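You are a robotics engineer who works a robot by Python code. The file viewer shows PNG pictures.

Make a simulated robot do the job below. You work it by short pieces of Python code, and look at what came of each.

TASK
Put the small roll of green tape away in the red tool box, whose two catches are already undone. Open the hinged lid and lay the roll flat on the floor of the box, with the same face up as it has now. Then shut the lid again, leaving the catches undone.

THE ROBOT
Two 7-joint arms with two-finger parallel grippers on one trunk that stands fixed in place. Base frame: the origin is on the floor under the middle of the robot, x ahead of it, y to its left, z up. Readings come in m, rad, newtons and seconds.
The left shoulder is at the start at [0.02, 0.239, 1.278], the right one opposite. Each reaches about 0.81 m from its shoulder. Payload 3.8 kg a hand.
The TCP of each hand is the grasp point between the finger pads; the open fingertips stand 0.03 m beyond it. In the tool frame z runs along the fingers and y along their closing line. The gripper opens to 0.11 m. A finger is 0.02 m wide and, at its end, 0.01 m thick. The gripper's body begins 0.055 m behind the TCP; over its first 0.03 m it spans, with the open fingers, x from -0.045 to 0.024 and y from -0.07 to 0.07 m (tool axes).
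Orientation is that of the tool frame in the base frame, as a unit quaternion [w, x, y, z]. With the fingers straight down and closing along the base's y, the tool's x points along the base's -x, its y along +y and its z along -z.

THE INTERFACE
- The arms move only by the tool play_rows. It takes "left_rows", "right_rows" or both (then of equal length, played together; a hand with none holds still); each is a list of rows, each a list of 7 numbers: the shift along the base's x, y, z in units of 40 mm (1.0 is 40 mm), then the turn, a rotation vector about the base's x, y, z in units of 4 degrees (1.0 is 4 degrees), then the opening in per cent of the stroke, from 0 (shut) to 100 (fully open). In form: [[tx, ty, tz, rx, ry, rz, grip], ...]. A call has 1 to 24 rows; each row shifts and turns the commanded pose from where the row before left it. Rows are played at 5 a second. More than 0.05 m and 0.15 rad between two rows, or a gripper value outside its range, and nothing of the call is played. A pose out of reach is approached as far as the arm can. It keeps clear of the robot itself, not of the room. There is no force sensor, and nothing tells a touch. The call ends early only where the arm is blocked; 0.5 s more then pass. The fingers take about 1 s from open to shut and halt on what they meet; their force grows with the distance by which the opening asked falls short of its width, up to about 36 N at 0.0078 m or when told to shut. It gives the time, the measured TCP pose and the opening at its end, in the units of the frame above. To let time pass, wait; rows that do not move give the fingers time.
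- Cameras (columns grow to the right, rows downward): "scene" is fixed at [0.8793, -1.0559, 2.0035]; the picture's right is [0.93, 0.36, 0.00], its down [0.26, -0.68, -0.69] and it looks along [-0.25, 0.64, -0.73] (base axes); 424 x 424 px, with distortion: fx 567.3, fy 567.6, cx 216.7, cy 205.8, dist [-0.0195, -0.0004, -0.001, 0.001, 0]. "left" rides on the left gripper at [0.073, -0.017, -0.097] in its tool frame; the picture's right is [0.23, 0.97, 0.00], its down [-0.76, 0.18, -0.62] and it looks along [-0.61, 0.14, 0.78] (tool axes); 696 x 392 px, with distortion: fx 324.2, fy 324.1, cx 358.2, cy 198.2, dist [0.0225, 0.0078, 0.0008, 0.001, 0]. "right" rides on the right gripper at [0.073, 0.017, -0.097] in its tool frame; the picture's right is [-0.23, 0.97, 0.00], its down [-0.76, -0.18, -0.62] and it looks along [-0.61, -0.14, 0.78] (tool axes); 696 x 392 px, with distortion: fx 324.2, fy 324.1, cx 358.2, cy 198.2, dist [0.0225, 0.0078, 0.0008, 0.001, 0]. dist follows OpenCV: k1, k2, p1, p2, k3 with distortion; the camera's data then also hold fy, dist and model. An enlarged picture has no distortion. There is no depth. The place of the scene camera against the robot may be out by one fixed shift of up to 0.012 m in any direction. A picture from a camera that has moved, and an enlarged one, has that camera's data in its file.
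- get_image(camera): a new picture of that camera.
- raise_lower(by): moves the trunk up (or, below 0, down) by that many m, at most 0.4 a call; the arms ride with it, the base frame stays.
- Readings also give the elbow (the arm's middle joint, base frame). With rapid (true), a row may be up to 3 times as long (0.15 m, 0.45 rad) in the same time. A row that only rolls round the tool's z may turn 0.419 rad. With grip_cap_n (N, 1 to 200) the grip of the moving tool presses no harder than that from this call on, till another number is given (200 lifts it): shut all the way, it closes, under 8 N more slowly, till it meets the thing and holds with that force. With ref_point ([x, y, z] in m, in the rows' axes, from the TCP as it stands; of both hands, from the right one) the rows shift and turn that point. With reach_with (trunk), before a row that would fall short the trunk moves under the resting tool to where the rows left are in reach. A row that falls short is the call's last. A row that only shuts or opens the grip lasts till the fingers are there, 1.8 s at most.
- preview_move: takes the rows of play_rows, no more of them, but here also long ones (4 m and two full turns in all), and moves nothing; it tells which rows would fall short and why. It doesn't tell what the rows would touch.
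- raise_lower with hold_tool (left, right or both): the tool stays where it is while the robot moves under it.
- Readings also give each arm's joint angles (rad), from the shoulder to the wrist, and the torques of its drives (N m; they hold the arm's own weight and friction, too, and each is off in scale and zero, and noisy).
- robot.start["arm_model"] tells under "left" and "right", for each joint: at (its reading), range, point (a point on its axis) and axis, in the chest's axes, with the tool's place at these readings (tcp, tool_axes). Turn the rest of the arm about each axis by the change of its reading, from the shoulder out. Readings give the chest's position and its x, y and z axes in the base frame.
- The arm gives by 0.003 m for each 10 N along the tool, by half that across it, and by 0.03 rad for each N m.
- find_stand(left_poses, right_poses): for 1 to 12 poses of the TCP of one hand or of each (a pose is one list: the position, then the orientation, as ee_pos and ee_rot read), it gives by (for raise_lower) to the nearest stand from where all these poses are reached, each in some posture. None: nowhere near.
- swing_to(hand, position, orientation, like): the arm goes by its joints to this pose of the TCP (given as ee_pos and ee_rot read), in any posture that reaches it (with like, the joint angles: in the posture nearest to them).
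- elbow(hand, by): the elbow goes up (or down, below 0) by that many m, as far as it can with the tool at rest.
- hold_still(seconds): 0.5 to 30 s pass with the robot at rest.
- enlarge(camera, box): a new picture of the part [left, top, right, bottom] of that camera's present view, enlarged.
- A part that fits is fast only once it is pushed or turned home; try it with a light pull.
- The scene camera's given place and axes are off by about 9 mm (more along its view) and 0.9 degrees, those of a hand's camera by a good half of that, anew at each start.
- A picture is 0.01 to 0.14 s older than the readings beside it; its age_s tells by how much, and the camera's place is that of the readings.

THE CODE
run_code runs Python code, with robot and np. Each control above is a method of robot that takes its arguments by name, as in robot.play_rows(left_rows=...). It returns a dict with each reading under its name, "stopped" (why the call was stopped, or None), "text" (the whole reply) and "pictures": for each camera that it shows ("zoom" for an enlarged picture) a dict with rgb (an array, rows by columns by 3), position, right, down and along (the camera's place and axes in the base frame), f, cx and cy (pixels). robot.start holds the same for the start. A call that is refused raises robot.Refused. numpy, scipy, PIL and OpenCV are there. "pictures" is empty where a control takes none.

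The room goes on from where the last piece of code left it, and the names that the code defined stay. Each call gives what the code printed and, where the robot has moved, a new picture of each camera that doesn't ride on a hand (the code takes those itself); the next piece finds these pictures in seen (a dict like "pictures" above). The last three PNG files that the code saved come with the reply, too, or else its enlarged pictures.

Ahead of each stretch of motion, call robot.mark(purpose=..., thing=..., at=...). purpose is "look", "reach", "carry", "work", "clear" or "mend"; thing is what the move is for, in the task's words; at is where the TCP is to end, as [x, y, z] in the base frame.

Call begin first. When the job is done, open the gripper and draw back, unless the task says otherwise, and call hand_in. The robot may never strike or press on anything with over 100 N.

Request:
begin()

```text
The code runs in /workdir/runs/start0.
time: 0.0
left_ee_pos: [0.356, 0.0136, 1.2771]
left_ee_rot: [0.0, 0.0, 1.0, 0.001]
left_gripper_width: 0.1099
left_joint angles: [1.843, 0.262, -1.288, 1.731, -1.241, 1.866, -1.585]
left_joint torques: [14.17, 1.16, 8.4, -1.11, -0.02, 0.06, 0.01]
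left_elbow: [0.3243, 0.2948, 1.3719]
right_ee_pos: [0.3289, -0.3733, 1.3094]
right_ee_rot: [0.0, 0.001, 1.0, 0.0]
right_gripper_width: 0.11
right_joint angles: [-0.103, 2.122, 0.471, 1.923, -0.935, 1.665, -2.595]
right_joint torques: [7.88, 9.49, 5.96, -3.47, 0.01, 0.01, -0.01]
right_elbow: [0.0634, -0.5086, 1.4536]
trunk travel left (down, up): [-0.375, 0.195]
chest position: [0.0008, -0.0002, 1.2784]
chest axes: [[1.0, 0.0, 0.0], [0.0, 1.0, 0.0], [0.0, 0.0, 1.0]]
at 0 s; pictures: scene
```

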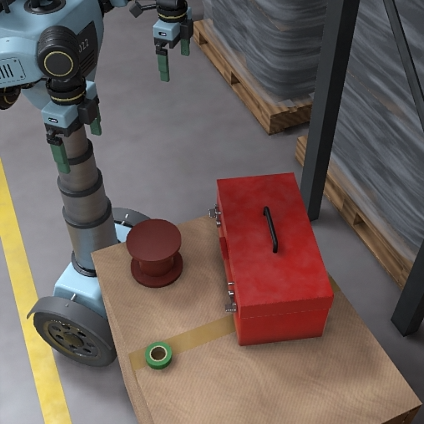

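```python
import numpy as np, cv2
from PIL import Image
print(robot.start.keys())
print(robot.start['arm_model'])
P={}
for c in ['scene','left','right']:
    r=robot.get_image(camera=c)
    p=r['pictures'][c]; P[c]=p
    print(c,{k:v for k,v in p.items() if k!='rgb'})
    im=Image.fromarray(p['rgb'])
    if c=='scene': im=im.resize((848*1,848),Image.LANCZOS)
    im.save(f'{c}0.png')
```

```text
dict_keys(['stopped', 'text', 'time', 'left_ee_pos', 'left_ee_rot', 'left_gripper_width', 'left_joint angles', 'left_joint torques', 'left_elbow', 'right_ee_pos', 'right_ee_rot', 'right_gripper_width', 'right_joint angles', 'right_joint torques', 'right_elbow', 'trunk travel left (down, up)', 'chest position', 'chest axes', 'pictures', 'arm_model'])
{'left': {'at': [1.84307, 0.26197, -1.28753, 1.73172, -1.24058, 1.86506, -1.58406], 'range': [[-1.15192, 2.96706], [-0.40143, 2.56563], [-2.56563, 2.56563], [0.03491, 2.51327], [-2.86234, 2.86234], [-2.00713, 2.00713], [-3.00197, 3.00197]], 'point': [[0.02, 0.1698, 0.0], [0.02, 0.2388, 0.0], [0.11, 0.2639, 0.0251], [0.3248, 0.2949, 0.0937], [0.354, 0.2069, 0.1305], [0.3566, 0.0132, 0.1892], [0.3566, 0.0132, 0.1342]], 'axis': [[0.0, -1.0, 0.0], [-0.2689, 0.0, 0.9632], [-0.9303, -0.2589, -0.2598], [0.3279, -0.2699, -0.9053], [-0.0131, 0.9569, -0.29], [0.9999, 0.0137, -0.0001], [0.0001, 0.0001, 1.0]], 'slides': [False, False, False, False, False, False, False], 'tcp': [0.3566, 0.0132, -0.0008], 'tool_axes': [[-1.0, -0.0004, 0.0001], [-0.0004, 1.0, -0.0001], [-0.0001, -0.0001, -1.0]]}, 'right': {'at': [-0.10297, 2.12319, 0.47106, 1.923, -0.93532, 1.66522, -2.59478], 'range': [[-1.15192, 2.96706], [-0.40143, 2.56563], [-2.56563, 2.56563], [0.03491, 2.51327], [-2.86234, 2.86234], [-2.00713, 2.00713], [-3.00197, 3.00197]], 'point': [[0.02, -0.1698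, 0.0], [0.02, -0.2388, 0.0], [0.0252, -0.3211, 0.0505], [0.0648, -0.5062, 0.1769], [0.1567, -0.4782, 0.2034], [0.3289, -0.3735, 0.2226], [0.3289, -0.3735, 0.1676]], 'axis': [[0.0, -1.0, 0.0], [-0.9947, 0.0, 0.1027], [0.0539, -0.8513, 0.5219], [-0.3736, 0.4676, 0.8011], [0.8506, 0.5172, 0.0948], [-0.5195, 0.8545, -0.0001], [0.0004, 0.0001, -1.0]], 'slides': [False, False, False, False, False, False, False], 'tcp': [0.3289, -0.3735, 0.0326], 'tool_axes': [[-1.0, 0.0005, -0.0004], [0.0005, 1.0, 0.0001], [0.0004, 0.0001, -1.0]]}}
scene {'position': array([ 0.8793, -1.0559,  2.0035]), 'right': array([0.934 , 0.3573, 0.    ]), 'down': array([ 0.2598, -0.6793, -0.6863]), 'along': array([-0.2452,  0.641 , -0.7273]), 'f': 567.3, 'cx': 216.7, 'cy': 205.8, 'fy': 567.6, 'dist': array([-0.0195, -0.0004, -0.001 ,  0.001 ,  0.    ]), 'model': 'radial', 'age_s': 0.106}
left {'position': array([ 0.2834, -0.0028,  1.3752]), 'right': array([-2.280e-01,  9.737e-01,  5.000e-04]), 'down': array([0.7615, 0.178 , 0.6233]), 'along': array([ 0.6068,  0.1424, -0.782 ]), 'f': 324.2, 'cx': 358.2, 'cy': 198.2, 'fy': 324.1, 'dist': array([0.0225, 0.0078, 0.0008, 0.001 , 0.    ]), 'model': 'radial', 'age_s': 0.129}
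right {'position': array([ 0.2561, -0.3569,  1.4088]), 'right': array([ 2.282e-01,  9.736e-01, -5.000e-04]), 'down': array([ 0.7615, -0.1782,  0.6232]), 'along': array([ 0.6067, -0.1426, -0.782 ]), 'f': 324.2, 'cx': 358.2, 'cy': 198.2, 'fy': 324.1, 'dist': array([0.0225, 0.0078, 0.0008, 0.001 , 0.    ]), 'model': 'radial', 'age_s': 0.098}
at 0 s; pictures: scene0.png, left0.png, right0.png
```

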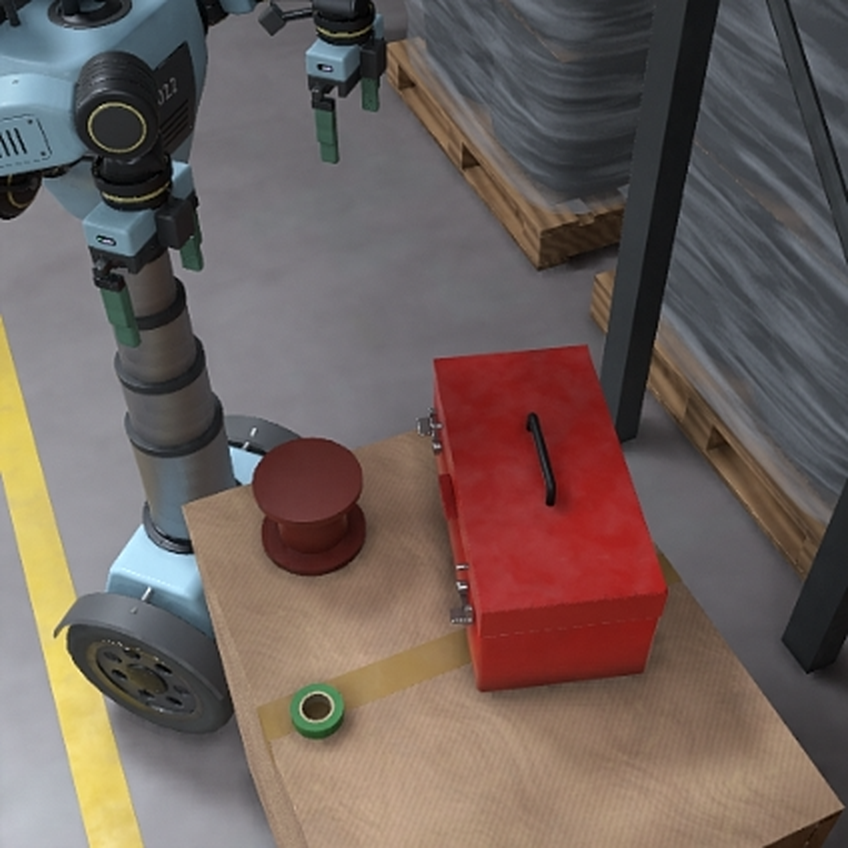

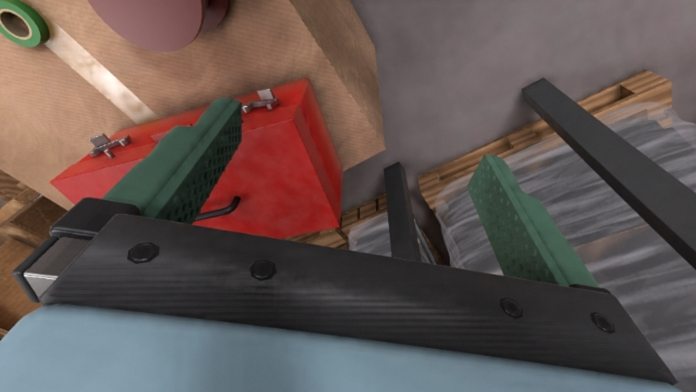

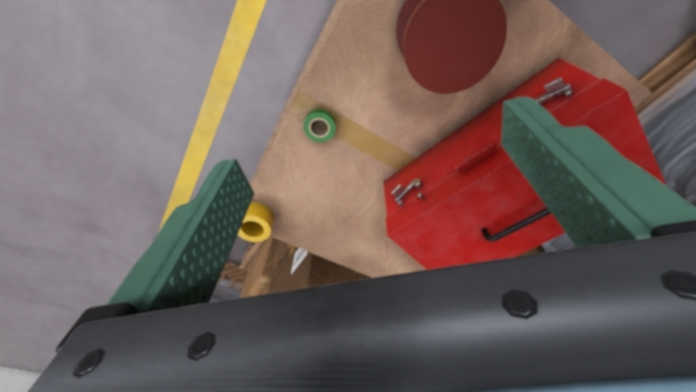

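```python
Z={}
def zoom(c,box,name):
    r=robot.enlarge(camera=c,box=box)
    p=r['pictures']['zoom']; Z[name]=p
    Image.fromarray(p['rgb']).save(name+'.png')
    print(name,p['rgb'].shape,{k:v for k,v in p.items() if k!='rgb'})
    return p
zoom('scene',[190,160,350,360],'zs_box')
zoom('right',[370,40,660,280],'zr_box')
zoom('left',[40,60,360,250],'zl_box')
```

```text
zs_box (424, 424, 3) {'position': array([ 0.8793, -1.0559,  2.0035]), 'right': array([0.934 , 0.3573, 0.    ]), 'down': array([ 0.2598, -0.6793, -0.6863]), 'along': array([-0.2452,  0.641 , -0.7273]), 'f': 1200.6, 'cx': 98.9, 'cy': 96.7, 'age_s': 0.106}
zr_box (390, 696, 3) {'position': array([ 0.2561, -0.3569,  1.4088]), 'right': array([ 2.282e-01,  9.736e-01, -5.000e-04]), 'down': array([ 0.7615, -0.1782,  0.6232]), 'along': array([ 0.6067, -0.1426, -0.782 ]), 'f': 528.1, 'cx': 122.6, 'cy': 256.4, 'age_s': 0.098}
zl_box (390, 696, 3) {'position': array([ 0.2834, -0.0028,  1.3752]), 'right': array([-2.280e-01,  9.737e-01,  5.000e-04]), 'down': array([0.7615, 0.178 , 0.6233]), 'along': array([ 0.6068,  0.1424, -0.782 ]), 'f': 666.2, 'cx': 665.2, 'cy': 283.1, 'age_s': 0.129}
at 0 s; pictures: zs_box.png, zr_box.png, zl_box.png
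```

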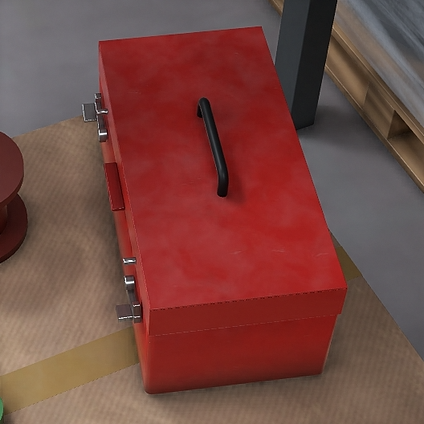

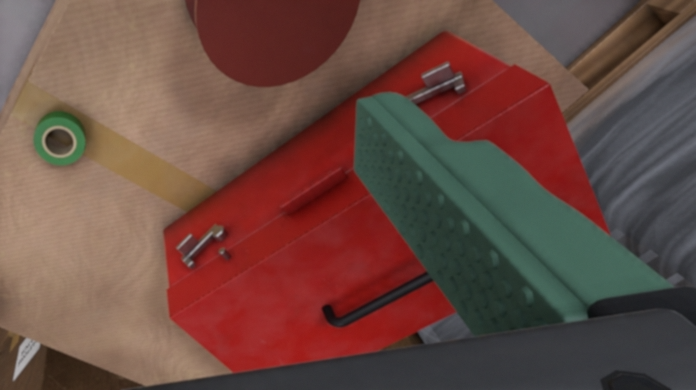

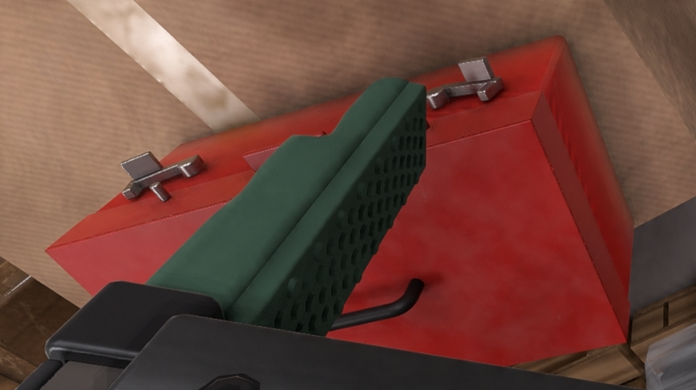

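```python
zoom('scene',[200,170,290,260],'zs_a')
zoom('scene',[200,235,290,325],'zs_b')
zoom('right',[370,120,540,240],'zr_b')
```

```text
zs_a (424, 424, 3) {'position': array([ 0.8793, -1.0559,  2.0035]), 'right': array([0.934 , 0.3573, 0.    ]), 'down': array([ 0.2598, -0.6793, -0.6863]), 'along': array([-0.2452,  0.641 , -0.7273]), 'f': 2671.2, 'cx': 78.7, 'cy': 168.5, 'age_s': 0.106}
zs_b (424, 424, 3) {'position': array([ 0.8793, -1.0559,  2.0035]), 'right': array([0.934 , 0.3573, 0.    ]), 'down': array([ 0.2598, -0.6793, -0.6863]), 'along': array([-0.2452,  0.641 , -0.7273]), 'f': 2668.7, 'cx': 78.7, 'cy': -137.5, 'age_s': 0.106}
zr_b (390, 696, 3) {'position': array([ 0.2561, -0.3569,  1.4088]), 'right': array([ 2.282e-01,  9.736e-01, -5.000e-04]), 'down': array([ 0.7615, -0.1782,  0.6232]), 'along': array([ 0.6067, -0.1426, -0.782 ]), 'f': 1052.7, 'cx': 36.4, 'cy': 253.6, 'age_s': 0.098}
at 0 s; pictures: zs_a.png, zs_b.png, zr_b.png
```

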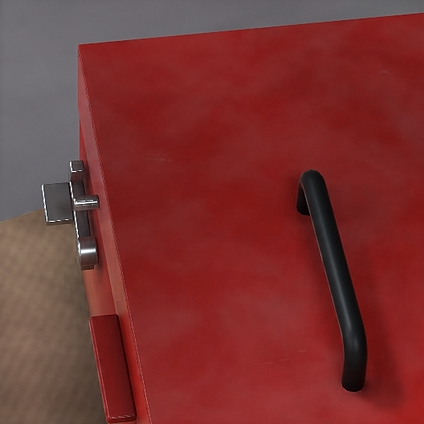

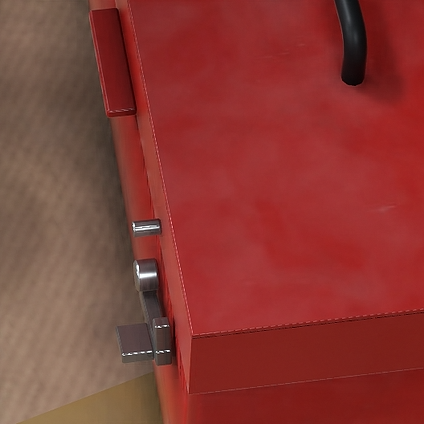

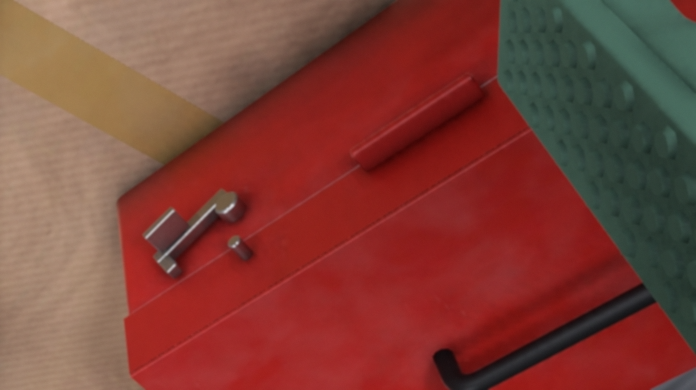

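```python
def ray(p,u,v):
    fy=p.get('fy',p['f'])
    if 'dist' in p:
        K=np.array([[p['f'],0,p['cx']],[0,fy,p['cy']],[0,0,1]])
        x,y=cv2.undistortPoints(np.array([[[u,v]]],float),K,np.array(p['dist'],float))[0,0]
    else:
        x,y=(u-p['cx'])/p['f'],(v-p['cy'])/fy
    d=x*np.array(p['right'])+y*np.array(p['down'])+np.array(p['along'])
    return np.array(p['position']),d/np.linalg.norm(d)
def tri(*obs):
    A=np.zeros((3,3));b=np.zeros(3);rs=[ray(*o) for o in obs]
    for o,d in rs:
        M=np.eye(3)-np.outer(d,d);A+=M;b+=M@o
    X=np.linalg.solve(A,b)
    return X,[round(float(np.linalg.norm(np.cross(X-o,d))),4) for o,d in rs]
def onz(p,u,v,z):
    o,d=ray(p,u,v);return o+d*(z-o[2])/d[2]
def proj(p,X):
    X=np.array(X,float)-np.array(p['position'])
    x,y,z=X@np.array(p['right']),X@np.array(p['down']),X@np.array(p['along'])
    x/=z;y/=z
    if 'dist' in p:
        k1,k2,p1,p2,k3=p['dist'];r2=x*x+y*y;s=1+k1*r2+k2*r2*r2
        x,y=x*s+2*p1*x*y+p2*(r2+2*x*x),y*s+p1*(r2+2*y*y)+2*p2*x*y
    return np.array([p['f']*x+p['cx'],p.get('fy',p['f'])*y+p['cy']])
np.set_printoptions(precision=4,suppress=True)
S,R_,L_=Z['zs_box'],Z['zr_box'],Z['zl_box']
print('A',tri((S,149,310),(R_,170,318),(L_,46,250)),tri((R_,170,318),(L_,46,250)))
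print('B',tri((S,99,41),(R_,550,84),(L_,532,120)),tri((R_,550,84),(L_,532,120)))
print('D',tri((S,262,27),(L_,628,343)))
print('Abot',tri((S,146,393),(R_,164,231)))
print('Bbot',tri((R_,446,32),(L_,562,36)))
print('tape',tri((P['scene'],158.5,353.5),(P['right'],319.5,126),(P['left'],16,23)),tri((P['right'],319.5,126),(P['left'],16,23)))
print('lip near top outer',tri((Z['zs_b'],107,112),(Z['zr_b'],353,155),(L_,245,158)))
print('lip far top outer',tri((Z['zs_b'],90,11),(Z['zr_b'],472,77)))
print('handle near foot',tri((Z['zs_b'],353,80),(Z['zr_b'],444,357)))
print('handle far foot',tri((Z['zs_a'],304,210),(L_,416,284)))
print('spool',tri((P['scene'],154,240),(P['right'],454,41)))
zoom('scene',[135,330,185,380],'zs_t')
zoom('right',[280,90,360,160],'zr_t')
zoom('left',[0,0,110,62],'zl_t')
```

```text
A (array([ 0.687 , -0.401 ,  0.9667]), [0.0035, 0.011, 0.0094]) (array([ 0.6958, -0.4039,  0.9596]), [0.0097, 0.0097])
B (array([ 0.4941, -0.0451,  0.9634]), [0.0036, 0.0071, 0.0049]) (array([ 0.4917, -0.045 ,  0.9696]), [0.0055, 0.0055])
D (array([0.6771, 0.0556, 0.9576]), [0.002, 0.002])
Abot (array([ 0.6885, -0.4024,  0.8077]), [0.0037, 0.0037])
Bbot (array([ 0.4973, -0.0463,  0.7931]), [0.0069, 0.0069])
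tape (array([ 0.518 , -0.4941,  0.805 ]), [0.0026, 0.0085, 0.0078]) (array([ 0.5246, -0.5032,  0.7892]), [0.0068, 0.0068])
lip near top outer (array([ 0.5943, -0.2609,  0.9243]), [0.0036, 0.0081, 0.006])
lip far top outer (array([ 0.5624, -0.2041,  0.9309]), [0.0038, 0.0038])
handle near foot (array([ 0.7127, -0.2323,  0.9762]), [0.006, 0.006])
handle far foot (array([ 0.6504, -0.121 ,  0.9603]), [0.0011, 0.0011])
spool (array([ 0.4007, -0.2494,  0.8979]), [0.0003, 0.0003])
zs_t (424, 424, 3) {'position': array([ 0.8793, -1.0559,  2.0035]), 'right': array([0.934 , 0.3573, 0.    ]), 'down': array([ 0.2598, -0.6793, -0.6863]), 'along': array([-0.2452,  0.641 , -0.7273]), 'f': 4774.4, 'cx': 690.8, 'cy': -1046.7, 'age_s': 0.106}
zr_t (390, 696, 3) {'position': array([ 0.2561, -0.3569,  1.4088]), 'right': array([ 0.2282,  0.9736, -0.0005]), 'down': array([ 0.7615, -0.1782,  0.6232]), 'along': array([ 0.6067, -0.1426, -0.782 ]), 'f': 1808.5, 'cx': 560.8, 'cy': 602.4, 'age_s': 0.098}
zl_t (390, 696, 3) {'position': array([ 0.2834, -0.0028,  1.3752]), 'right': array([-0.228 ,  0.9737,  0.0005]), 'down': array([0.7615, 0.178 , 0.6233]), 'along': array([ 0.6068,  0.1424, -0.782 ]), 'f': 2026.3, 'cx': 2183.9, 'cy': 1210.8, 'age_s': 0.129}
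at 0 s; pictures: zs_t.png, zr_t.png, zl_t.png
```

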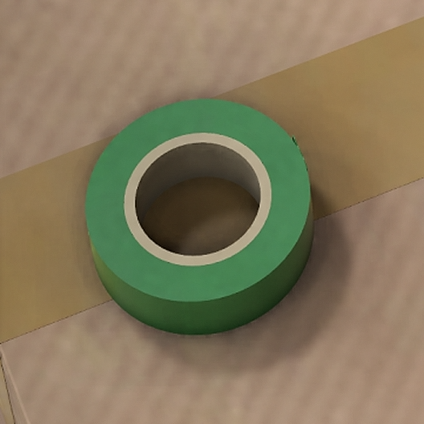

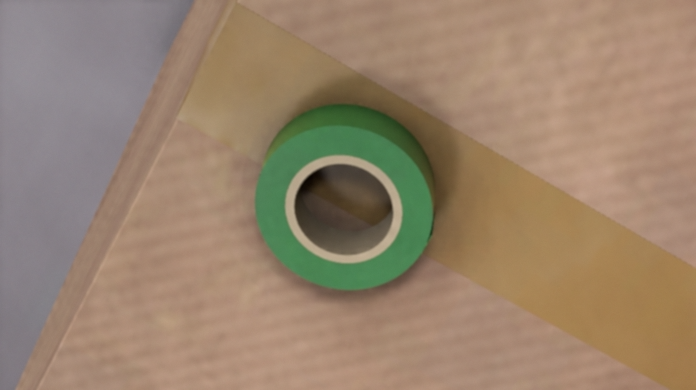

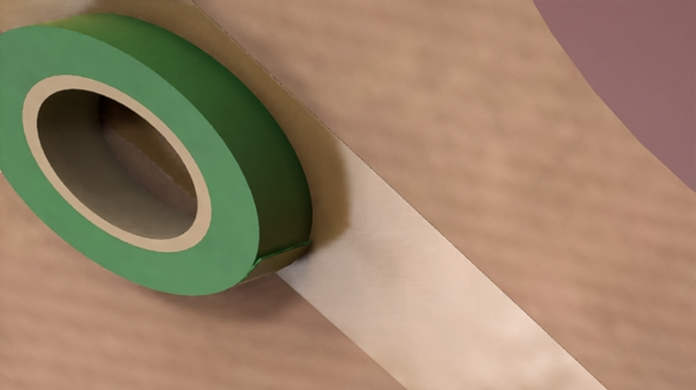

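```python
zoom('scene',[35,100,115,180],'zs_rg')
zoom('scene',[135,10,215,90],'zs_lg')
zoom('scene',[220,270,350,360],'zs_end')
from scipy.spatial.transform import Rotation as Rot, Slerp
def q2R(q): return Rot.from_quat([q[1],q[2],q[3],q[0]]).as_matrix()
def R2q(R):
    q=Rot.from_matrix(R).as_quat(); return [q[3],q[0],q[1],q[2]]
st=robot.start
for h,n in (('right','zs_rg'),('left','zs_lg')):
    p=np.array(st[h+'_ee_pos']);R=q2R(st[h+'_ee_rot'])
    for sy in (-1,1):
        for sx in (-1,1):
            print(h,sx,sy,proj(Z[n],p+R@np.array([sx*.01,sy*.055,.03])),proj(Z[n],p+R@np.array([sx*.01,sy*.065,.03])))
```

```text
zs_rg (424, 424, 3) {'position': array([ 0.8793, -1.0559,  2.0035]), 'right': array([0.934 , 0.3573, 0.    ]), 'down': array([ 0.2598, -0.6793, -0.6863]), 'along': array([-0.2452,  0.641 , -0.7273]), 'f': 2987.8, 'cx': 960.3, 'cy': 558.8, 'age_s': 0.106}
zs_lg (424, 424, 3) {'position': array([ 0.8793, -1.0559,  2.0035]), 'right': array([0.934 , 0.3573, 0.    ]), 'down': array([ 0.2598, -0.6793, -0.6863]), 'along': array([-0.2452,  0.641 , -0.7273]), 'f': 2994.0, 'cx': 433.0, 'cy': 1034.8, 'age_s': 0.106}
zs_end (424, 424, 3) {'position': array([ 0.8793, -1.0559,  2.0035]), 'right': array([0.934 , 0.3573, 0.    ]), 'down': array([ 0.2598, -0.6793, -0.6863]), 'along': array([-0.2452,  0.641 , -0.7273]), 'f': 1846.0, 'cx': -10.7, 'cy': -144.0, 'age_s': 0.106}
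right -1 -1 [170.4533 362.3535] [155.4869 380.3834]
right 1 -1 [121.8068 348.6273] [106.6161 366.4904]
right -1 1 [323.9048 177.4924] [336.913  161.8216]
right 1 1 [277.6078 165.4185] [290.8192 149.8829]
left -1 -1 [169.0848 350.0616] [159.702  362.1828]
left 1 -1 [128.0472 340.8986] [118.5011 352.9307]
left -1 1 [266.6248 224.0544] [275.0071 213.2258]
left 1 1 [227.3057 215.7921] [235.8373 205.0387]
at 0 s; pictures: zs_rg.png, zs_lg.png, zs_end.png
```

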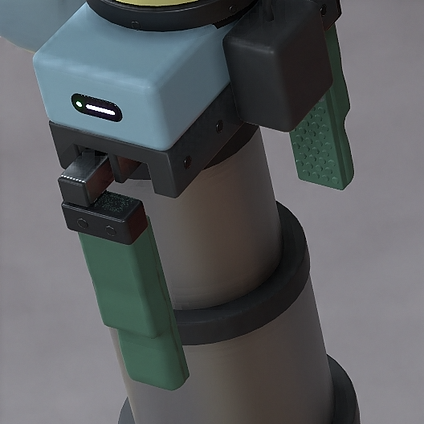

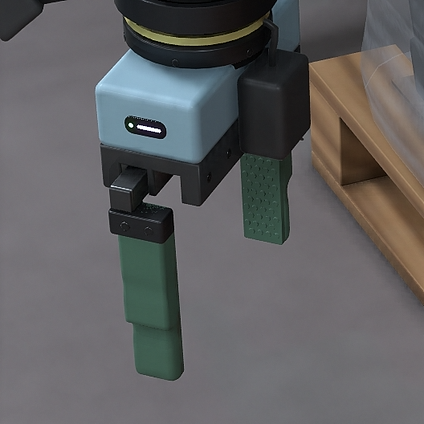

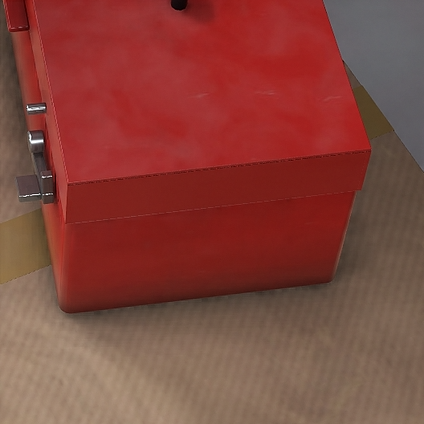

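```python
U=np.array([0.879,0.476,0]);U/=np.linalg.norm(U);W=np.array([-U[1],U[0],0]);EZ=np.array([0,0,1.])
H=np.array([0.773,-0.123,0.928])
def Rtool(phi,u=None):
    u=U if u is None else u
    f=np.radians(phi);z=np.cos(f)*u-np.sin(f)*EZ;x=np.sin(f)*u+np.cos(f)*EZ
    return np.column_stack([x,np.cross(z,x),z])
def lidpose(th,phi,r=0.222):
    t=np.radians(th);piv=H-r*np.cos(t)*U+r*np.sin(t)*EZ
    R=Rtool(phi);return piv-0.021*R[:,2],R
def pl(p,R): return list(map(float,p))+list(map(float,R2q(R)))
for th,phi in [(0,30),(45,25),(90,20),(95,15),(100,10),(105,5),(110,0)]:
    p,R=lidpose(th,phi)
    r=robot.find_stand(right_poses=[pl(p,R)])
    print(th,phi,p,r['text'])
ut=np.array([0.5,-0.258,0]);ut/=np.linalg.norm(ut)
poses=[pl(*lidpose(0,30)),pl(*lidpose(95,15)),pl([0.52,-0.497,0.83],Rtool(78,ut)),pl(H-0.11*U+0.08*W-0.098*EZ,Rtool(78))]
print(robot.find_stand(right_poses=poses)['text'])
for q in poses: print(robot.find_stand(right_poses=[q])['text'])
```

```text
0 30 [ 0.5618 -0.2374  0.9385] by: 0.0
45 25 [ 0.6182 -0.2068  1.0939] by: 0.0
90 20 [ 0.7556 -0.1324  1.1572] by: 0.0
95 15 [ 0.7722 -0.1234  1.1546] by: None
100 10 [ 0.7887 -0.1145  1.1503] by: None
105 5 [ 0.8051 -0.1056  1.1443] by: None
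110 0 [ 0.8213 -0.0968  1.1366] by: None
by: None
by: 0.0
by: None
by: -0.2
by: None
at 0 s; pictures: scene
```

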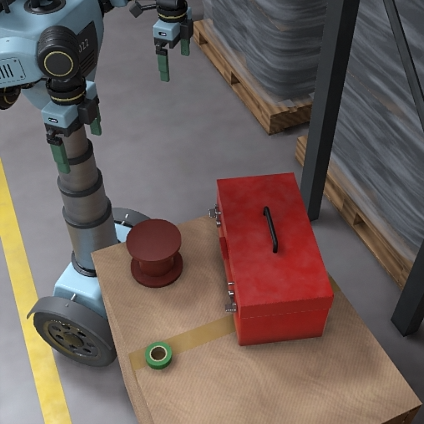

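```python
SH=np.array([0.0208,-0.239,1.2784])
def wr(p,R): return np.array(p)-0.19*R[:,2]
def rows_to(p0,R0,p1,R1,g,n=1):
    d=(np.array(p1)-p0)/n/0.04; rv=np.degrees(Rot.from_matrix(R1@R0.T).as_rotvec())/4/n
    return [[*map(float,d),*map(float,rv),g]]*n
p0=np.array(st['right_ee_pos']);R0=q2R(st['right_ee_rot'])
for th,phi in [(90,20),(95,15),(100,10),(105,5)]:
    p,R=lidpose(th,phi); w=wr(p,R)
    pa,Ra=lidpose(45,25)
    r=robot.preview_move(right_rows=rows_to(p0,R0,pa,Ra,80)+rows_to(pa,Ra,p,R,80))
    print(th,phi,np.linalg.norm(w-SH),np.linalg.norm((w-SH)[:2]),r['text'])
for uu,ww,ph in [(-.11,.08,78),(-.11,.11,75),(-.10,.11,70),(-.12,.11,78),(-.13,.11,80),(-.14,.11,85)]:
    p=H+uu*U+ww*W-0.098*EZ;R=Rtool(ph);w=wr(p,R)
    print(uu,ww,ph,np.linalg.norm((w-SH)[:2]),w[2],robot.find_stand(right_poses=[pl(p,R)])['text'])
```

```text
90 20 0.5809787219471316 0.5782508458648765 right hand would fall short: row 2 (row 2: joint 1, 2 at its end (1 is at the shoulder); short by 0.141 m and 0.07 rad; another posture of the arm reaches the last pose; with reach_with the robot looks for a place from which the rows are in reach)
95 15 0.5953628510051756 0.5906663157778562 right hand would fall short: row 2 (row 2: joint 1, 2 at its end (1 is at the shoulder); short by 0.161 m and 0.14 rad; another posture of the arm reaches the last pose; with reach_with the robot looks for a place from which the rows are in reach)
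100 10 0.6118548225067111 0.6044138090939718 right hand would fall short: row 2 (row 2: joint 1, 2 at its end (1 is at the shoulder); short by 0.179 m and 0.227 rad; another posture of the arm reaches the last pose; with reach_with the robot looks for a place from which the rows are in reach)
105 5 0.6304628760874883 0.6194026561294907 right hand would fall short: row 2 (row 2: joint 1, 2 at its end (1 is at the shoulder); short by 0.197 m and 0.314 rad; the last pose is in reach with the trunk moved by -0.05 m; with reach_with the robot looks for a place from which the rows are in reach)
-0.11 0.08 78 0.5939112924512272 1.015848044139423 by: None
-0.11 0.11 75 0.5763516642792775 1.0135259069949232 by: -0.2
-0.1 0.11 70 0.5707352867952182 1.0085415979493226 by: -0.2
-0.12 0.11 78 0.5760347802782992 1.015848044139423 by: -0.2
-0.13 0.11 80 0.5726597820541274 1.0171134730723197 by: -0.2
-0.14 0.11 85 0.5788825272216814 1.0192769926374317 by: -0.2
at 0 s; pictures: scene
```

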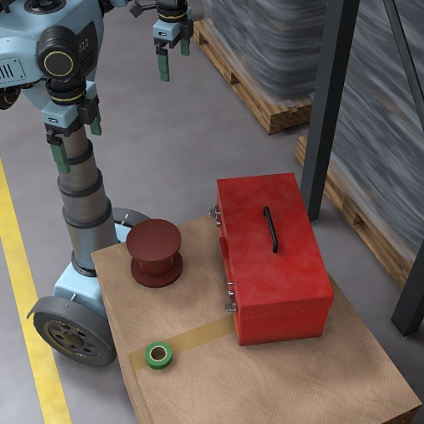

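```python
from scipy.optimize import least_squares
AM=robot.start['arm_model']
def fk(q,hand='right',chest=np.array([0.0008,-0.0002,1.2784]),pts=False):
    m=AM[hand];R=np.eye(3);t=np.zeros(3);PP=[]
    for i in range(7):
        a=np.array(m['axis'][i]);a/=np.linalg.norm(a);c=np.array(m['point'][i])
        PP.append(R@c+t+chest)
        Ri=Rot.from_rotvec(a*(q[i]-m['at'][i])).as_matrix()
        t=t+R@(c-Ri@c);R=R@Ri
    p=R@np.array(m['tcp'])+t+chest;Rt=R@np.array(m['tool_axes']).T
    return (p,Rt,np.array(PP)) if pts else (p,Rt)
LO,HI=np.array(AM['right']['range']).T
def ik(p,R,q0,cz,hand='right',wq=0.002,elb=None):
    ch=np.array([0.0008,-0.0002,cz]);q0=np.array(q0,float)
    def f(q):
        a,B,PP=fk(q,hand,ch,True)
        e=[*(a-p),*(0.2*Rot.from_matrix(B@R.T).as_rotvec()),*(wq*(q-q0))]
        return np.array(e)
    s=least_squares(f,np.clip(q0,LO+.021,HI-.021),bounds=(LO+.02,HI-.02))
    a,B,PP=fk(s.x,hand,ch,True)
    return s.x,np.linalg.norm(a-p),PP
cz=1.13
rng=np.random.default_rng(0)
p,R=lidpose(0,30);pp=p-0.08*R[:,2]
sols=[]
for k in range(40):
    q,e,PP=ik(pp,R,rng.uniform(LO,HI),cz,wq=1e-4)
    if e<1e-3: sols.append((q,PP[3]))
for q,e in sorted(sols,key=lambda s:s[1][2]): print(q.round(2),e.round(3))
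```

```text
[ 0.36  0.29  0.19  2.11 -2.37  1.52 -0.3 ] [ 0.155 -0.337  0.852]
[ 0.35  0.3   0.18  2.11 -2.36  1.51 -0.29] [ 0.154 -0.341  0.853]
[ 0.33  0.47  0.08  2.11  0.85 -1.37  2.98] [ 0.141 -0.388  0.869]
[ 0.33  0.47  0.08  2.11  0.85 -1.37  2.98] [ 0.141 -0.388  0.869]
[ 0.55 -0.22  0.55  2.11  0.42 -1.85  2.36] [ 0.209 -0.183  0.873]
[ 0.33  0.53  0.05  2.11 -2.27  1.33 -0.12] [ 0.138 -0.403  0.876]
[ 0.38  0.92 -0.25  2.11  0.97 -0.99 -2.98] [ 0.122 -0.492  0.955]
[ 0.38  0.93 -0.26  2.11 -2.17  0.98  0.16] [ 0.122 -0.493  0.956]
[ 0.4   0.97 -0.31  2.11  0.97 -0.94 -2.94] [ 0.121 -0.5    0.967]
[ 0.51  1.1  -0.48  2.11 -2.16  0.82  0.3 ] [ 0.121 -0.52   1.003]
[ 0.91  1.27 -1.    2.11 -2.2   0.62  0.51] [ 0.126 -0.539  1.069]
[ 1.27  1.31 -1.42  2.11 -2.26  0.53  0.64] [ 0.13  -0.542  1.101]
[ 1.41  1.31 -1.58  2.11 -2.28  0.5   0.69] [ 0.132 -0.543  1.112]
[ 1.8   1.28 -2.03  2.11 -2.39  0.42  0.87] [ 0.138 -0.541  1.144]
[ 1.88  1.27 -2.12  2.11 -2.42  0.4   0.92] [ 0.139 -0.539  1.152]
[-0.92  1.99  0.59  2.11 -2.75  0.3   1.37] [ 0.152 -0.527  1.199]
[ 2.13 -0.38  2.43  2.11 -0.82 -1.43  0.76] [ 0.292 -0.137  1.275]
[ 2.13 -0.38  2.43  2.11  2.32  1.43 -2.38] [ 0.292 -0.137  1.275]
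[-0.69  2.29  0.18  2.11  2.59  0.34  2.54] [ 0.181 -0.477  1.279]
[-0.69  2.3   0.18  2.11 -0.57 -0.34 -0.58] [ 0.182 -0.476  1.281]
[ 2.22 -0.27  2.55  2.11  2.27  1.32 -2.48] [ 0.286 -0.168  1.301]
[ 2.22 -0.27  2.55  2.11  2.27  1.32 -2.48] [ 0.286 -0.168  1.301]
[-0.66  2.51  0.02  2.11  2.29  0.49  2.98] [ 0.204 -0.429  1.318]
at 0 s; pictures: none, as the robot has not moved
```

```python
def interp(p0,R0,p1,R1,n):
    sl=Slerp([0,1],Rot.from_matrix([R0,R1]))
    return [(p0+(p1-p0)*s,sl(s).as_matrix()) for s in np.linspace(0,1,n+1)[1:]]
def trace(q,path,cz,every=4):
    for i,(p,R) in enumerate(path):
        q,e,PP=ik(p,R,q,cz)
        if i%every==every-1 or i==len(path)-1: print('  ',p.round(3),q.round(2),round(e,4),PP[3].round(2))
    return q
for q0 in ([0.35,0.75,-0.1,2.11,-2.2,1.15,0.05],[1.27,1.31,-1.42,2.11,-2.26,0.53,0.64]):
    cz=1.12
    print('start',q0)
    q,e,PP=ik(pp,Rtool(30),q0,cz)
    q=trace(q,[lidpose(t,30-t*0.2) for t in np.linspace(0,100,16)],cz)
    a=lidpose(100,10);b=(np.array([0.5,-0.49,0.92]),Rtool(76,ut))
    print(' to tape');q=trace(q,interp(*a,*b,12)+[(np.array([0.52,-0.497,0.83]),Rtool(76,ut))],cz)
    c=(H-0.14*U+0.1*W+0.06*EZ,Rtool(76))
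    print(' to box');q=trace(q,interp(*b,*c,8)+interp(*c,H-0.11*U+0.1*W-0.098*EZ,Rtool(76),4),cz)
```

```text
start [0.35, 0.75, -0.1, 2.11, -2.2, 1.15, 0.05]
   [ 0.573 -0.231  1.013] [ 0.63  0.58 -0.25  1.9  -2.29  1.17  0.02] 0.0 [ 0.2  -0.41  0.92]
   [ 0.622 -0.205  1.097] [ 0.89  0.47 -0.31  1.72 -2.32  1.18  0.01] 0.0 [ 0.27 -0.38  0.96]
   [ 0.699 -0.163  1.146] [ 1.13  0.29 -0.37  1.34 -2.36  1.02 -0.1 ] 0.0 [ 0.31 -0.32  1.01]
   [ 0.789 -0.114  1.15 ] [ 1.39  0.05 -0.37  0.63 -2.22  0.66 -0.48] 0.0 [ 0.34 -0.24  1.09]
 to tape
   [ 0.692 -0.24   1.074] [ 1.06  0.34 -0.33  1.36 -2.56  1.27  0.19] 0.0 [ 0.3  -0.34  0.99]
   [ 0.596 -0.365  0.997] [ 0.88  0.57 -0.23  1.57 -2.53  1.69  0.4 ] 0.0 [ 0.25 -0.41  0.97]
   [ 0.5  -0.49  0.92] [ 0.71  0.76 -0.12  1.49 -2.48  1.93  0.46] 0.0 [ 0.2  -0.46  0.96]
   [ 0.52  -0.497  0.83 ] [ 0.64  0.7  -0.16  1.32 -2.54  1.69  0.41] 0.0 [ 0.19 -0.44  0.94]
 to box
   [ 0.551 -0.296  0.954] [ 0.96  0.51 -0.44  1.53 -2.4   1.99  0.39] 0.0 [ 0.27 -0.39  0.98]
   [ 0.602 -0.102  0.988] [ 1.23  0.12 -0.65  1.13 -2.39  1.87  0.1 ] 0.0 [ 0.33 -0.26  1.04]
   [ 0.629 -0.087  0.83 ] [ 1.09  0.04 -0.73  0.83 -2.48  1.49 -0.01] 0.0 [ 0.32 -0.23  0.99]
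start [1.27, 1.31, -1.42, 2.11, -2.26, 0.53, 0.64]
   [ 0.573 -0.231  1.013] [ 1.36  1.07 -1.38  1.9  -2.2   0.58  0.61] 0.0 [ 0.2  -0.51  1.09]
   [ 0.622 -0.205  1.097] [ 1.5   0.92 -1.34  1.72 -2.08  0.61  0.53] 0.0 [ 0.24 -0.48  1.11]
   [ 0.699 -0.163  1.146] [ 1.58  0.65 -1.33  1.34 -1.98  0.54  0.37] 0.0 [ 0.3  -0.41  1.13]
   [ 0.789 -0.114  1.15 ] [ 1.56  0.22 -1.17  0.63 -1.6   0.42 -0.31] 0.0001 [ 0.34 -0.28  1.13]
 to tape
   [ 0.692 -0.24   1.074] [ 1.48  0.71 -1.25  1.36 -2.11  0.86  0.63] 0.0 [ 0.28 -0.43  1.11]
   [ 0.596 -0.365  0.997] [ 1.44  1.   -1.29  1.57 -1.97  1.19  0.79] 0.0 [ 0.22 -0.5   1.1 ]
   [ 0.5  -0.49  0.92] [ 1.38  1.19 -1.35  1.49 -1.82  1.43  0.78] 0.0 [ 0.17 -0.53  1.1 ]
   [ 0.52  -0.497  0.83 ] [ 1.23  1.09 -1.4   1.32 -1.85  1.22  0.74] 0.0 [ 0.19 -0.51  1.07]
 to box
   [ 0.551 -0.296  0.954] [ 1.46  0.84 -1.36  1.53 -1.8   1.51  0.67] 0.0 [ 0.26 -0.46  1.1 ]
   [ 0.602 -0.102  0.988] [ 1.56  0.32 -1.36  1.13 -1.74  1.52  0.3 ] 0.0 [ 0.34 -0.31  1.12]
   [ 0.629 -0.087  0.83 ] [ 1.33  0.17 -1.44  0.83 -1.84  1.24  0.16] 0.0 [ 0.34 -0.27  1.05]
at 0 s; pictures: none, as the robot has not moved
```

```python
qs=np.array(st['right_joint angles'])
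DZ=0.158
qg,e,PP=ik(pp+DZ*EZ,Rtool(30),[1.0,1.28,-1.1,2.11,-2.2,0.6,0.54],1.2784)
print(qg,e,pp)
for s in np.linspace(0,1,11):
    a,B,PP=fk(qs+(qg-qs)*s,pts=True);print(a.round(3),B[:,2].round(2),PP[3].round(2))
```

```text
[ 1.0152  1.2838 -1.0949  2.1176 -2.1849  0.619   0.5316] 6.030982219518434e-07 [ 0.5009 -0.2704  0.9785]
[ 0.33  -0.374  1.311] [ 0.  0. -1.] [ 0.07 -0.51  1.45]
[ 0.344 -0.408  1.289] [ 0.12  0.01 -0.99] [ 0.05 -0.52  1.43]
[ 0.358 -0.436  1.264] [ 0.23  0.02 -0.97] [ 0.03 -0.54  1.41]
[ 0.373 -0.455  1.238] [ 0.33  0.03 -0.94] [ 0.03 -0.55  1.38]
[ 0.391 -0.462  1.211] [ 0.42  0.04 -0.91] [ 0.03 -0.55  1.35]
[ 0.411 -0.458  1.186] [ 0.5   0.06 -0.86] [ 0.03 -0.56  1.32]
[ 0.433 -0.442  1.165] [ 0.58  0.09 -0.81] [ 0.04 -0.56  1.29]
[ 0.455 -0.413  1.148] [ 0.65  0.15 -0.74] [ 0.06 -0.56  1.27]
[ 0.476 -0.374  1.138] [ 0.71  0.22 -0.67] [ 0.08 -0.56  1.25]
[ 0.492 -0.326  1.135] [ 0.75  0.31 -0.59] [ 0.1  -0.55  1.24]
[ 0.501 -0.27   1.136] [ 0.76  0.41 -0.5 ] [ 0.13 -0.54  1.23]
at 0 s; pictures: none, as the robot has not moved
```

```python
robot.mark(purpose='reach',thing='lid of the red tool box',at=[0.562,-0.237,0.939])
r=robot.swing_to(hand='right',position=list(map(float,pp+DZ*EZ)),orientation=list(map(float,R2q(Rtool(30)))),like=list(map(float,qg)))
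print(r['text']);last=r
ST={'0':st,'1':r}
def shot(c,name):
    r=robot.get_image(camera=c);p=r['pictures'][c];Z[name]=p;Image.fromarray(p['rgb']).save(name+'.png');return p
shot('right','r1')
```

```text
time: 4.1
left_ee_pos: [0.356, 0.0136, 1.2771]
left_ee_rot: [0.0, 0.0, 1.0, 0.001]
left_gripper_width: 0.1099
left_joint angles: [1.845, 0.262, -1.286, 1.73, -1.239, 1.866, -1.585]
left_joint torques: [13.59, 1.76, 8.8, -0.92, -0.05, 0.03, 0.05]
left_elbow: [0.3243, 0.2948, 1.3719]
right_ee_pos: [0.502, -0.2703, 1.1366]
right_ee_rot: [-0.122, 0.841, 0.213, 0.483]
right_gripper_width: 0.11
right_joint angles: [0.974, 1.274, -1.04, 2.112, -2.166, 0.637, 0.504]
right_joint torques: [10.35, 5.73, 8.0, 0.47, -0.17, -0.91, -0.06]
right_elbow: [0.1243, -0.5384, 1.2223]
trunk travel left (down, up): [-0.375, 0.195]
chest position: [0.0001, -0.0006, 1.2771]
chest axes: [[1.0, 0.0, 0.0], [0.0, 1.0, 0.0], [0.0, 0.0, 1.0]]
at 4 s; pictures: scene, r1.png
```

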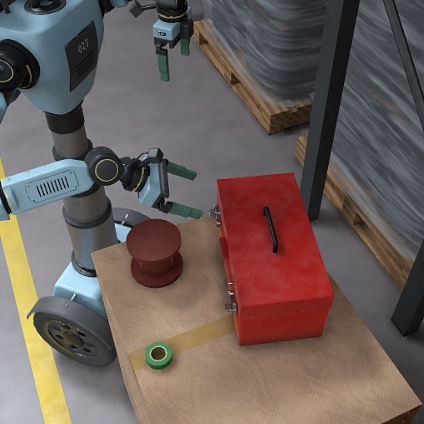

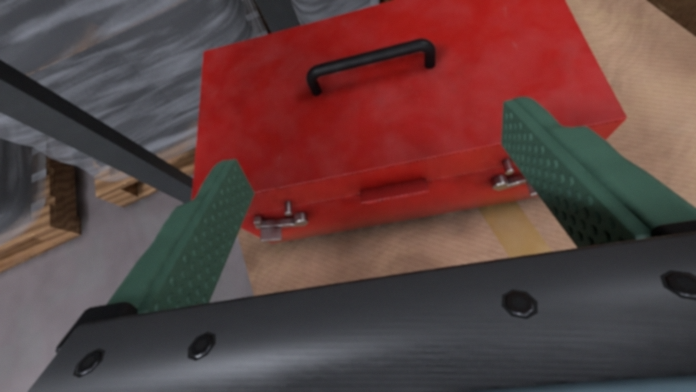

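```python
zoom('right',[330,150,460,224],'r1_lip')
zoom('right',[190,20,460,172],'r1_top')
zoom('scene',[145,150,225,230],'s1_g')
```

```text
r1_lip (390, 696, 3) {'position': array([ 0.4669, -0.3091,  1.2497]), 'right': array([ 0.3641, -0.91  , -0.1987]), 'down': array([-0.8948, -0.2826, -0.3456]), 'along': array([ 0.2582,  0.3036, -0.9172]), 'f': 1705.9, 'cx': 155.1, 'cy': 253.5, 'age_s': 0.101}
r1_top (390, 696, 3) {'position': array([ 0.4669, -0.3091,  1.2497]), 'right': array([ 0.3641, -0.91  , -0.1987]), 'down': array([-0.8948, -0.2826, -0.3456]), 'along': array([ 0.2582,  0.3036, -0.9172]), 'f': 836.1, 'cx': 432.8, 'cy': 456.8, 'age_s': 0.101}
s1_g (424, 424, 3) {'position': array([ 0.8793, -1.0559,  2.0035]), 'right': array([0.934 , 0.3573, 0.    ]), 'down': array([ 0.2598, -0.6793, -0.6863]), 'along': array([-0.2452,  0.641 , -0.7273]), 'f': 3006.5, 'cx': 380.0, 'cy': 295.7, 'age_s': 0.108}
at 4 s; pictures: r1_lip.png, r1_top.png, s1_g.png
```

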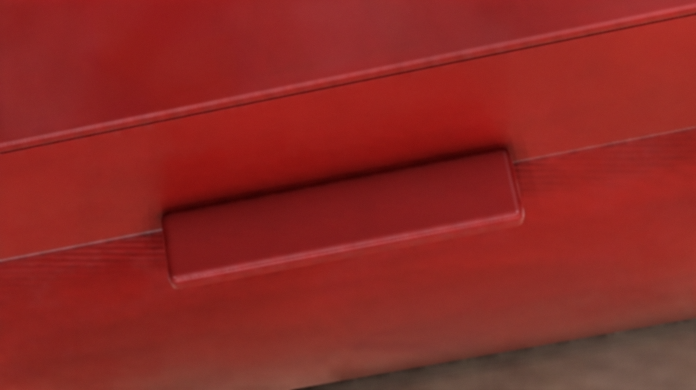

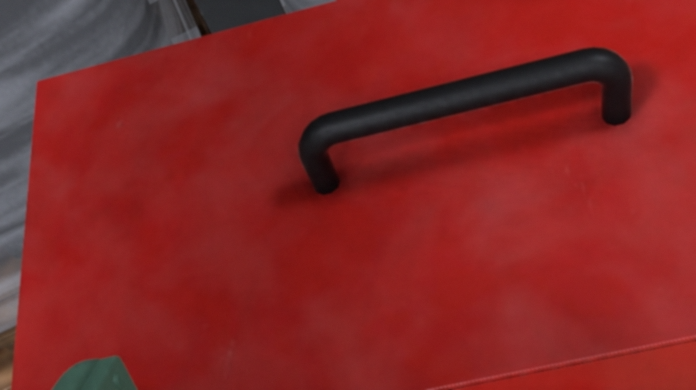

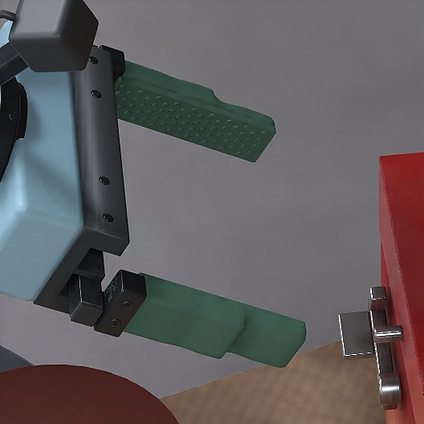

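```python
zoom('right',[190,150,350,250],'r1_cl')
zoom('right',[470,85,650,205],'r1_cr')
zoom('left',[60,90,300,200],'l0_c')
```

```text
r1_cl (390, 696, 3) {'position': array([ 0.4669, -0.3091,  1.2497]), 'right': array([ 0.3641, -0.91  , -0.1987]), 'down': array([-0.8948, -0.2826, -0.3456]), 'along': array([ 0.2582,  0.3036, -0.9172]), 'f': 1263.6, 'cx': 690.1, 'cy': 187.7, 'age_s': 0.101}
r1_cr (390, 696, 3) {'position': array([ 0.4669, -0.3091,  1.2497]), 'right': array([ 0.3641, -0.91  , -0.1987]), 'down': array([-0.8948, -0.2826, -0.3456]), 'along': array([ 0.2582,  0.3036, -0.9172]), 'f': 1057.6, 'cx': -297.8, 'cy': 367.3, 'age_s': 0.101}
l0_c (390, 696, 3) {'position': array([ 0.2833, -0.0029,  1.3752]), 'right': array([-0.2279,  0.9737,  0.0005]), 'down': array([0.7614, 0.1779, 0.6233]), 'along': array([ 0.6069,  0.1423, -0.7819]), 'f': 964.2, 'cx': 868.8, 'cy': 352.6, 'age_s': 0.098}
at 4 s; pictures: r1_cl.png, r1_cr.png, l0_c.png
```

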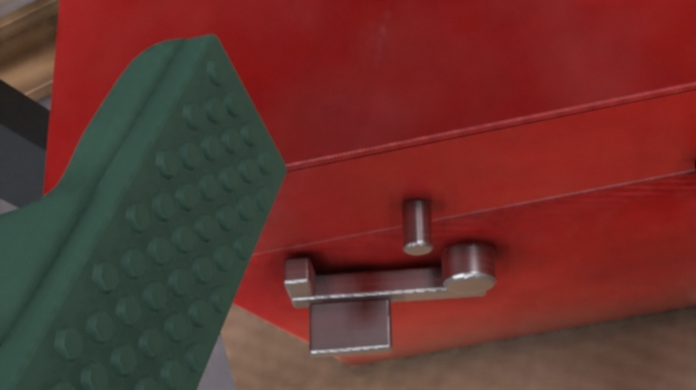

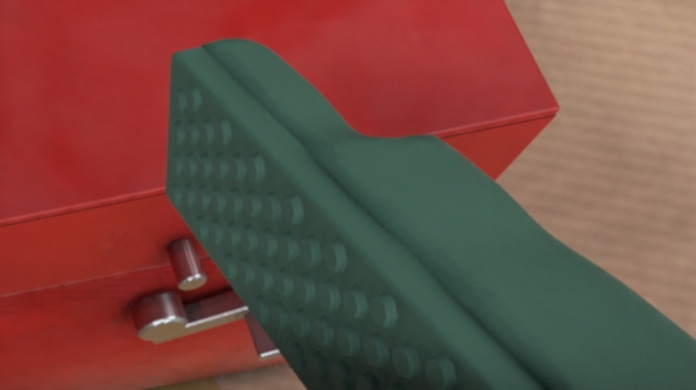

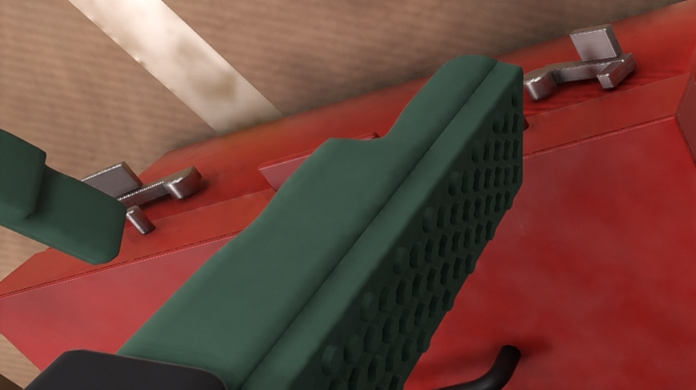

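```python
Z['r0']=P['right'];Z['l0']=P['left'];Z['s0']=P['scene']
def camof(n):
    p=Z[n]
    if np.allclose(p['position'],[0.8793,-1.0559,2.0035],atol=1e-3): return 's'
    return 'l' if n.startswith(('l','zl')) else 'r'
def corr(p,c):
    Rc=np.column_stack([p['right'],p['down'],p['along']]);Rc=Rot.from_matrix(Rc).as_matrix()
    q=dict(p);q['position']=np.array(p['position'])+Rc@c[:3]
    R2=Rc@Rot.from_rotvec(c[3:6]).as_matrix()
    q['right'],q['down'],q['along']=R2.T
    return q
par0=dict(bx=0.682,by=-0.173,yaw=0.496,zt=0.963,L=0.405,D=0.208,hl=0.035,lw=0.033,lp=0.018,lz=0.03,pw=0.125,pz=0.03,pp=0.014,hw=0.063,
          tx=0.52,ty=-0.497,tz=0.815,fw=0.0105,fz=0.03,fy=0.055)
def bp(m,u,w,z):
    Uu=np.array([np.cos(m['yaw']),np.sin(m['yaw']),0]);Ww=np.array([-Uu[1],Uu[0],0])
    return np.array([m['bx'],m['by'],m['zt']])+u*Uu+w*Ww+z*EZ
def fing(m,stn,h,sx,sy,out=0):
    s=ST[stn];return np.array(s[h+'_ee_pos'])+q2R(s[h+'_ee_rot'])@np.array([sx*m['fw'],sy*(m['fy']+out),m['fz']])
F={'A':lambda m:bp(m,-m['D']/2,-m['L']/2,0),'B':lambda m:bp(m,-m['D']/2,m['L']/2,0),'C':lambda m:bp(m,m['D']/2,-m['L']/2,0),'D':lambda m:bp(m,m['D']/2,m['L']/2,0),
 'A_':lambda m:bp(m,-m['D']/2,-m['L']/2,-m['hl']),'B_':lambda m:bp(m,-m['D']/2,m['L']/2,-m['hl']),'C_':lambda m:bp(m,m['D']/2,-m['L']/2,-m['hl']),
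 'lif':lambda m:bp(m,-m['D']/2,m['lw'],-m['lz']),'lin':lambda m:bp(m,-m['D']/2,-m['lw'],-m['lz']),
 'lof':lambda m:bp(m,-m['D']/2-m['lp'],m['lw'],-m['lz']),'lon':lambda m:bp(m,-m['D']/2-m['lp'],-m['lw'],-m['lz']),
 'pf':lambda m:bp(m,-m['D']/2-m['pp'],m['pw'],-m['pz']),'pn':lambda m:bp(m,-m['D']/2-m['pp'],-m['pw'],-m['pz']),
 'hf':lambda m:bp(m,0,m['hw'],0),'hn':lambda m:bp(m,0,-m['hw'],0),'T':lambda m:np.array([m['tx'],m['ty'],m['tz']])}
OBS=[('A','zs_b',191,335,2),('A','zs_end',66,183,1.5),('A','zr_b',131,376,2),('A','r1_cr',559,107,2),('A','zl_box',46,250,1.5),
('B','zs_a',79,44,1.5),('B','zr_box',550,84,1.5),('B','zl_box',532,120,1.5),('B','l0_c',675,117,2),
('C','zs_end',370,149,1.5),('D','zs_box',262,27,1),('D','r1_top',38,82,1.5),('D','zl_box',628,343,2),
('A_','zs_b',189,394,2),('A_','zs_end',66,223,2),('A_','zr_b',124,320,2),('C_','zs_end',361,189,2),('B_','zr_box',515,65,2),
('lif','r1_lip',161,213,3),('lin','r1_lip',509,148,3),('lof','r1_lip',170,281,3),('lon','r1_lip',523,211,3),
('lif','zs_b',117,8,2),('lof','zs_b',90,11,2),('lon','zs_b',106,112,2),('lin','zs_b',134,110,2),
('lon','zr_b',353,157,3),('lof','zr_b',475,79,3),('lin','zr_b',366,170,3),('lif','zr_b',486,94,3),
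('pf','r1_cl',418,248,1.5),('pf','zs_a',75,203,2),('pn','r1_cr',192,282,1.5),('pn','zs_b',134,228,2),('pn','zr_b',234,242,1.5),('pn','l0_c',133,213,2),
('hf','r1_top',327,185,3),('hn','r1_top',616,115,3),('hn','zs_b',353,77,3),('hf','zs_a',306,207,3),('hn','zr_b',444,358,3),('hf','l0_c',510,353,3),
('T','zs_t',198,199,1.5),('T','zr_t',344,209,1.5),('T','zl_t',117,163,3)]
FO=[('1','right',1,-1,'r1_cl',216,33,6),('1','right',-1,-1,'r1_cl',288,168,6),('1','right',1,1,'r1_cr',171,53,6),('1','right',-1,1,'r1_cr',165,195,6),
('0','right',1,1,'zs_rg',297,178,3),('0','right',-1,1,'zs_rg',342,191,3),('0','left',1,1,'zs_lg',244,236,3),('0','left',-1,1,'zs_lg',283,245,3),
('1','right',-1,-1,'s1_g',256,163,3),('1','right',1,-1,'s1_g',276,135,4)]
def solve(verbose=True):
    global M,CC
    keys=list(par0)
    def un(x): return dict(zip(keys,x[18:])),{'s':x[:6],'r':x[6:12],'l':x[12:18]}
    def res(x,det=False):
        m,cc=un(x);e=[];cache={}
        def cam(n):
            if n not in cache: cache[n]=corr(Z[n],cc[camof(n)])
            return cache[n]
        for f,n,u,v,s in OBS:
            X=F[f](m);d=proj(cam(n),X)-[u,v]
            s2=np.hypot(s,Z[n]['f']*0.0008)
            e+=list(d/s2)
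            if det and np.abs(d/s2).max()>1.5: print(f,n,d.round(1))
        for stn,h,sx,sy,n,u,v,s in FO:
            d=proj(cam(n),fing(m,stn,h,sx,sy))-[u,v];e+=list(d/s)
            if det and np.abs(d/s).max()>1.5: print(stn,h,sx,sy,n,d.round(1))
        e+=list(cc['s'][:3]/0.009)+list(cc['s'][3:]/0.012)
        for k in 'rl': e+=list(cc[k][:3]/0.004)+list(cc[k][3:]/0.007)
        e+=[(m['fw']-0.01)/0.001,(m['fz']-0.03)/0.0007,(m['fy']-0.055)/0.0007]
        return np.array(e)
    x0=np.r_[np.zeros(18),[par0[k] for k in keys]]
    s=least_squares(res,x0,loss='soft_l1',x_scale=0.01)
    M,CC=un(s.x);res(s.x,verbose)
    sd=np.sqrt(np.diag(np.linalg.pinv(s.jac.T@s.jac)))
    print('cost',s.cost,len(s.fun));print({k:(round(float(M[k]),4),round(float(d),4)) for k,d in zip(keys,sd[18:])});print(CC)
solve()
def cam(n): return corr(Z[n],CC[camof(n)])
print('lip',bp(M,-M['D']/2-M['lp'],0,-M['lz']))
```

```text
A r1_cr [0.2 3.4]
cost 14.795562285251703 131
{'bx': (0.6762, 0.0014), 'by': (-0.1784, 0.0008), 'yaw': (0.5019, 0.0031), 'zt': (0.9742, 0.0019), 'L': (0.3986, 0.0016), 'D': (0.2076, 0.0013), 'hl': (0.0487, 0.0014), 'lw': (0.0347, 0.0003), 'lp': (0.0144, 0.0007), 'lz': (0.0412, 0.0011), 'pw': (0.112, 0.0008), 'pz': (0.0357, 0.0014), 'pp': (0.0131, 0.0007), 'hw': (0.0599, 0.0007), 'tx': (0.515, 0.0015), 'ty': (-0.4967, 0.001), 'tz': (0.8179, 0.0031), 'fw': (0.0098, 0.0003), 'fz': (0.0299, 0.0006), 'fy': (0.0557, 0.0007)}
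{'s': array([ 0.0019,  0.0002, -0.0113,  0.0045, -0.0049, -0.0037]), 'r': array([-0.0042, -0.    ,  0.0089,  0.0141,  0.005 ,  0.001 ]), 'l': array([-0.0041,  0.0012, -0.0029, -0.0058, -0.0109, -0.0041])}
lip [ 0.5726 -0.2353  0.933 ]
at 4 s; pictures: none, as the robot has not moved
```

```python
r=robot.raise_lower(by=-0.158);print(r['text']);last=r;ST['2']=r
shot('right','r2');shot('left','l2')
```

```text
time: 6.6
left_ee_pos: [0.3572, 0.0134, 1.1208]
left_ee_rot: [0.0, 0.0, 1.0, 0.001]
left_gripper_width: 0.1099
left_joint angles: [1.838, 0.262, -1.286, 1.735, -1.244, 1.864, -1.583]
left_joint torques: [13.6, 1.52, 8.49, -0.98, -0.07, -0.12, 0.09]
left_elbow: [0.323, 0.2954, 1.2148]
right_ee_pos: [0.5003, -0.2708, 0.9801]
right_ee_rot: [-0.122, 0.84, 0.213, 0.483]
right_gripper_width: 0.11
right_joint angles: [0.951, 1.269, -1.021, 2.112, -2.171, 0.639, 0.501]
right_joint torques: [10.36, 4.9, 7.71, 0.66, -0.36, -0.92, 0.03]
right_elbow: [0.1248, -0.5379, 1.0643]
trunk travel left (down, up): [-0.217, 0.353]
chest position: [0.0, -0.0003, 1.1228]
chest axes: [[1.0, 0.0, 0.0], [0.0, 1.0, 0.0], [0.0, 0.0, 1.0]]
at 7 s; pictures: scene, r2.png, l2.png
```

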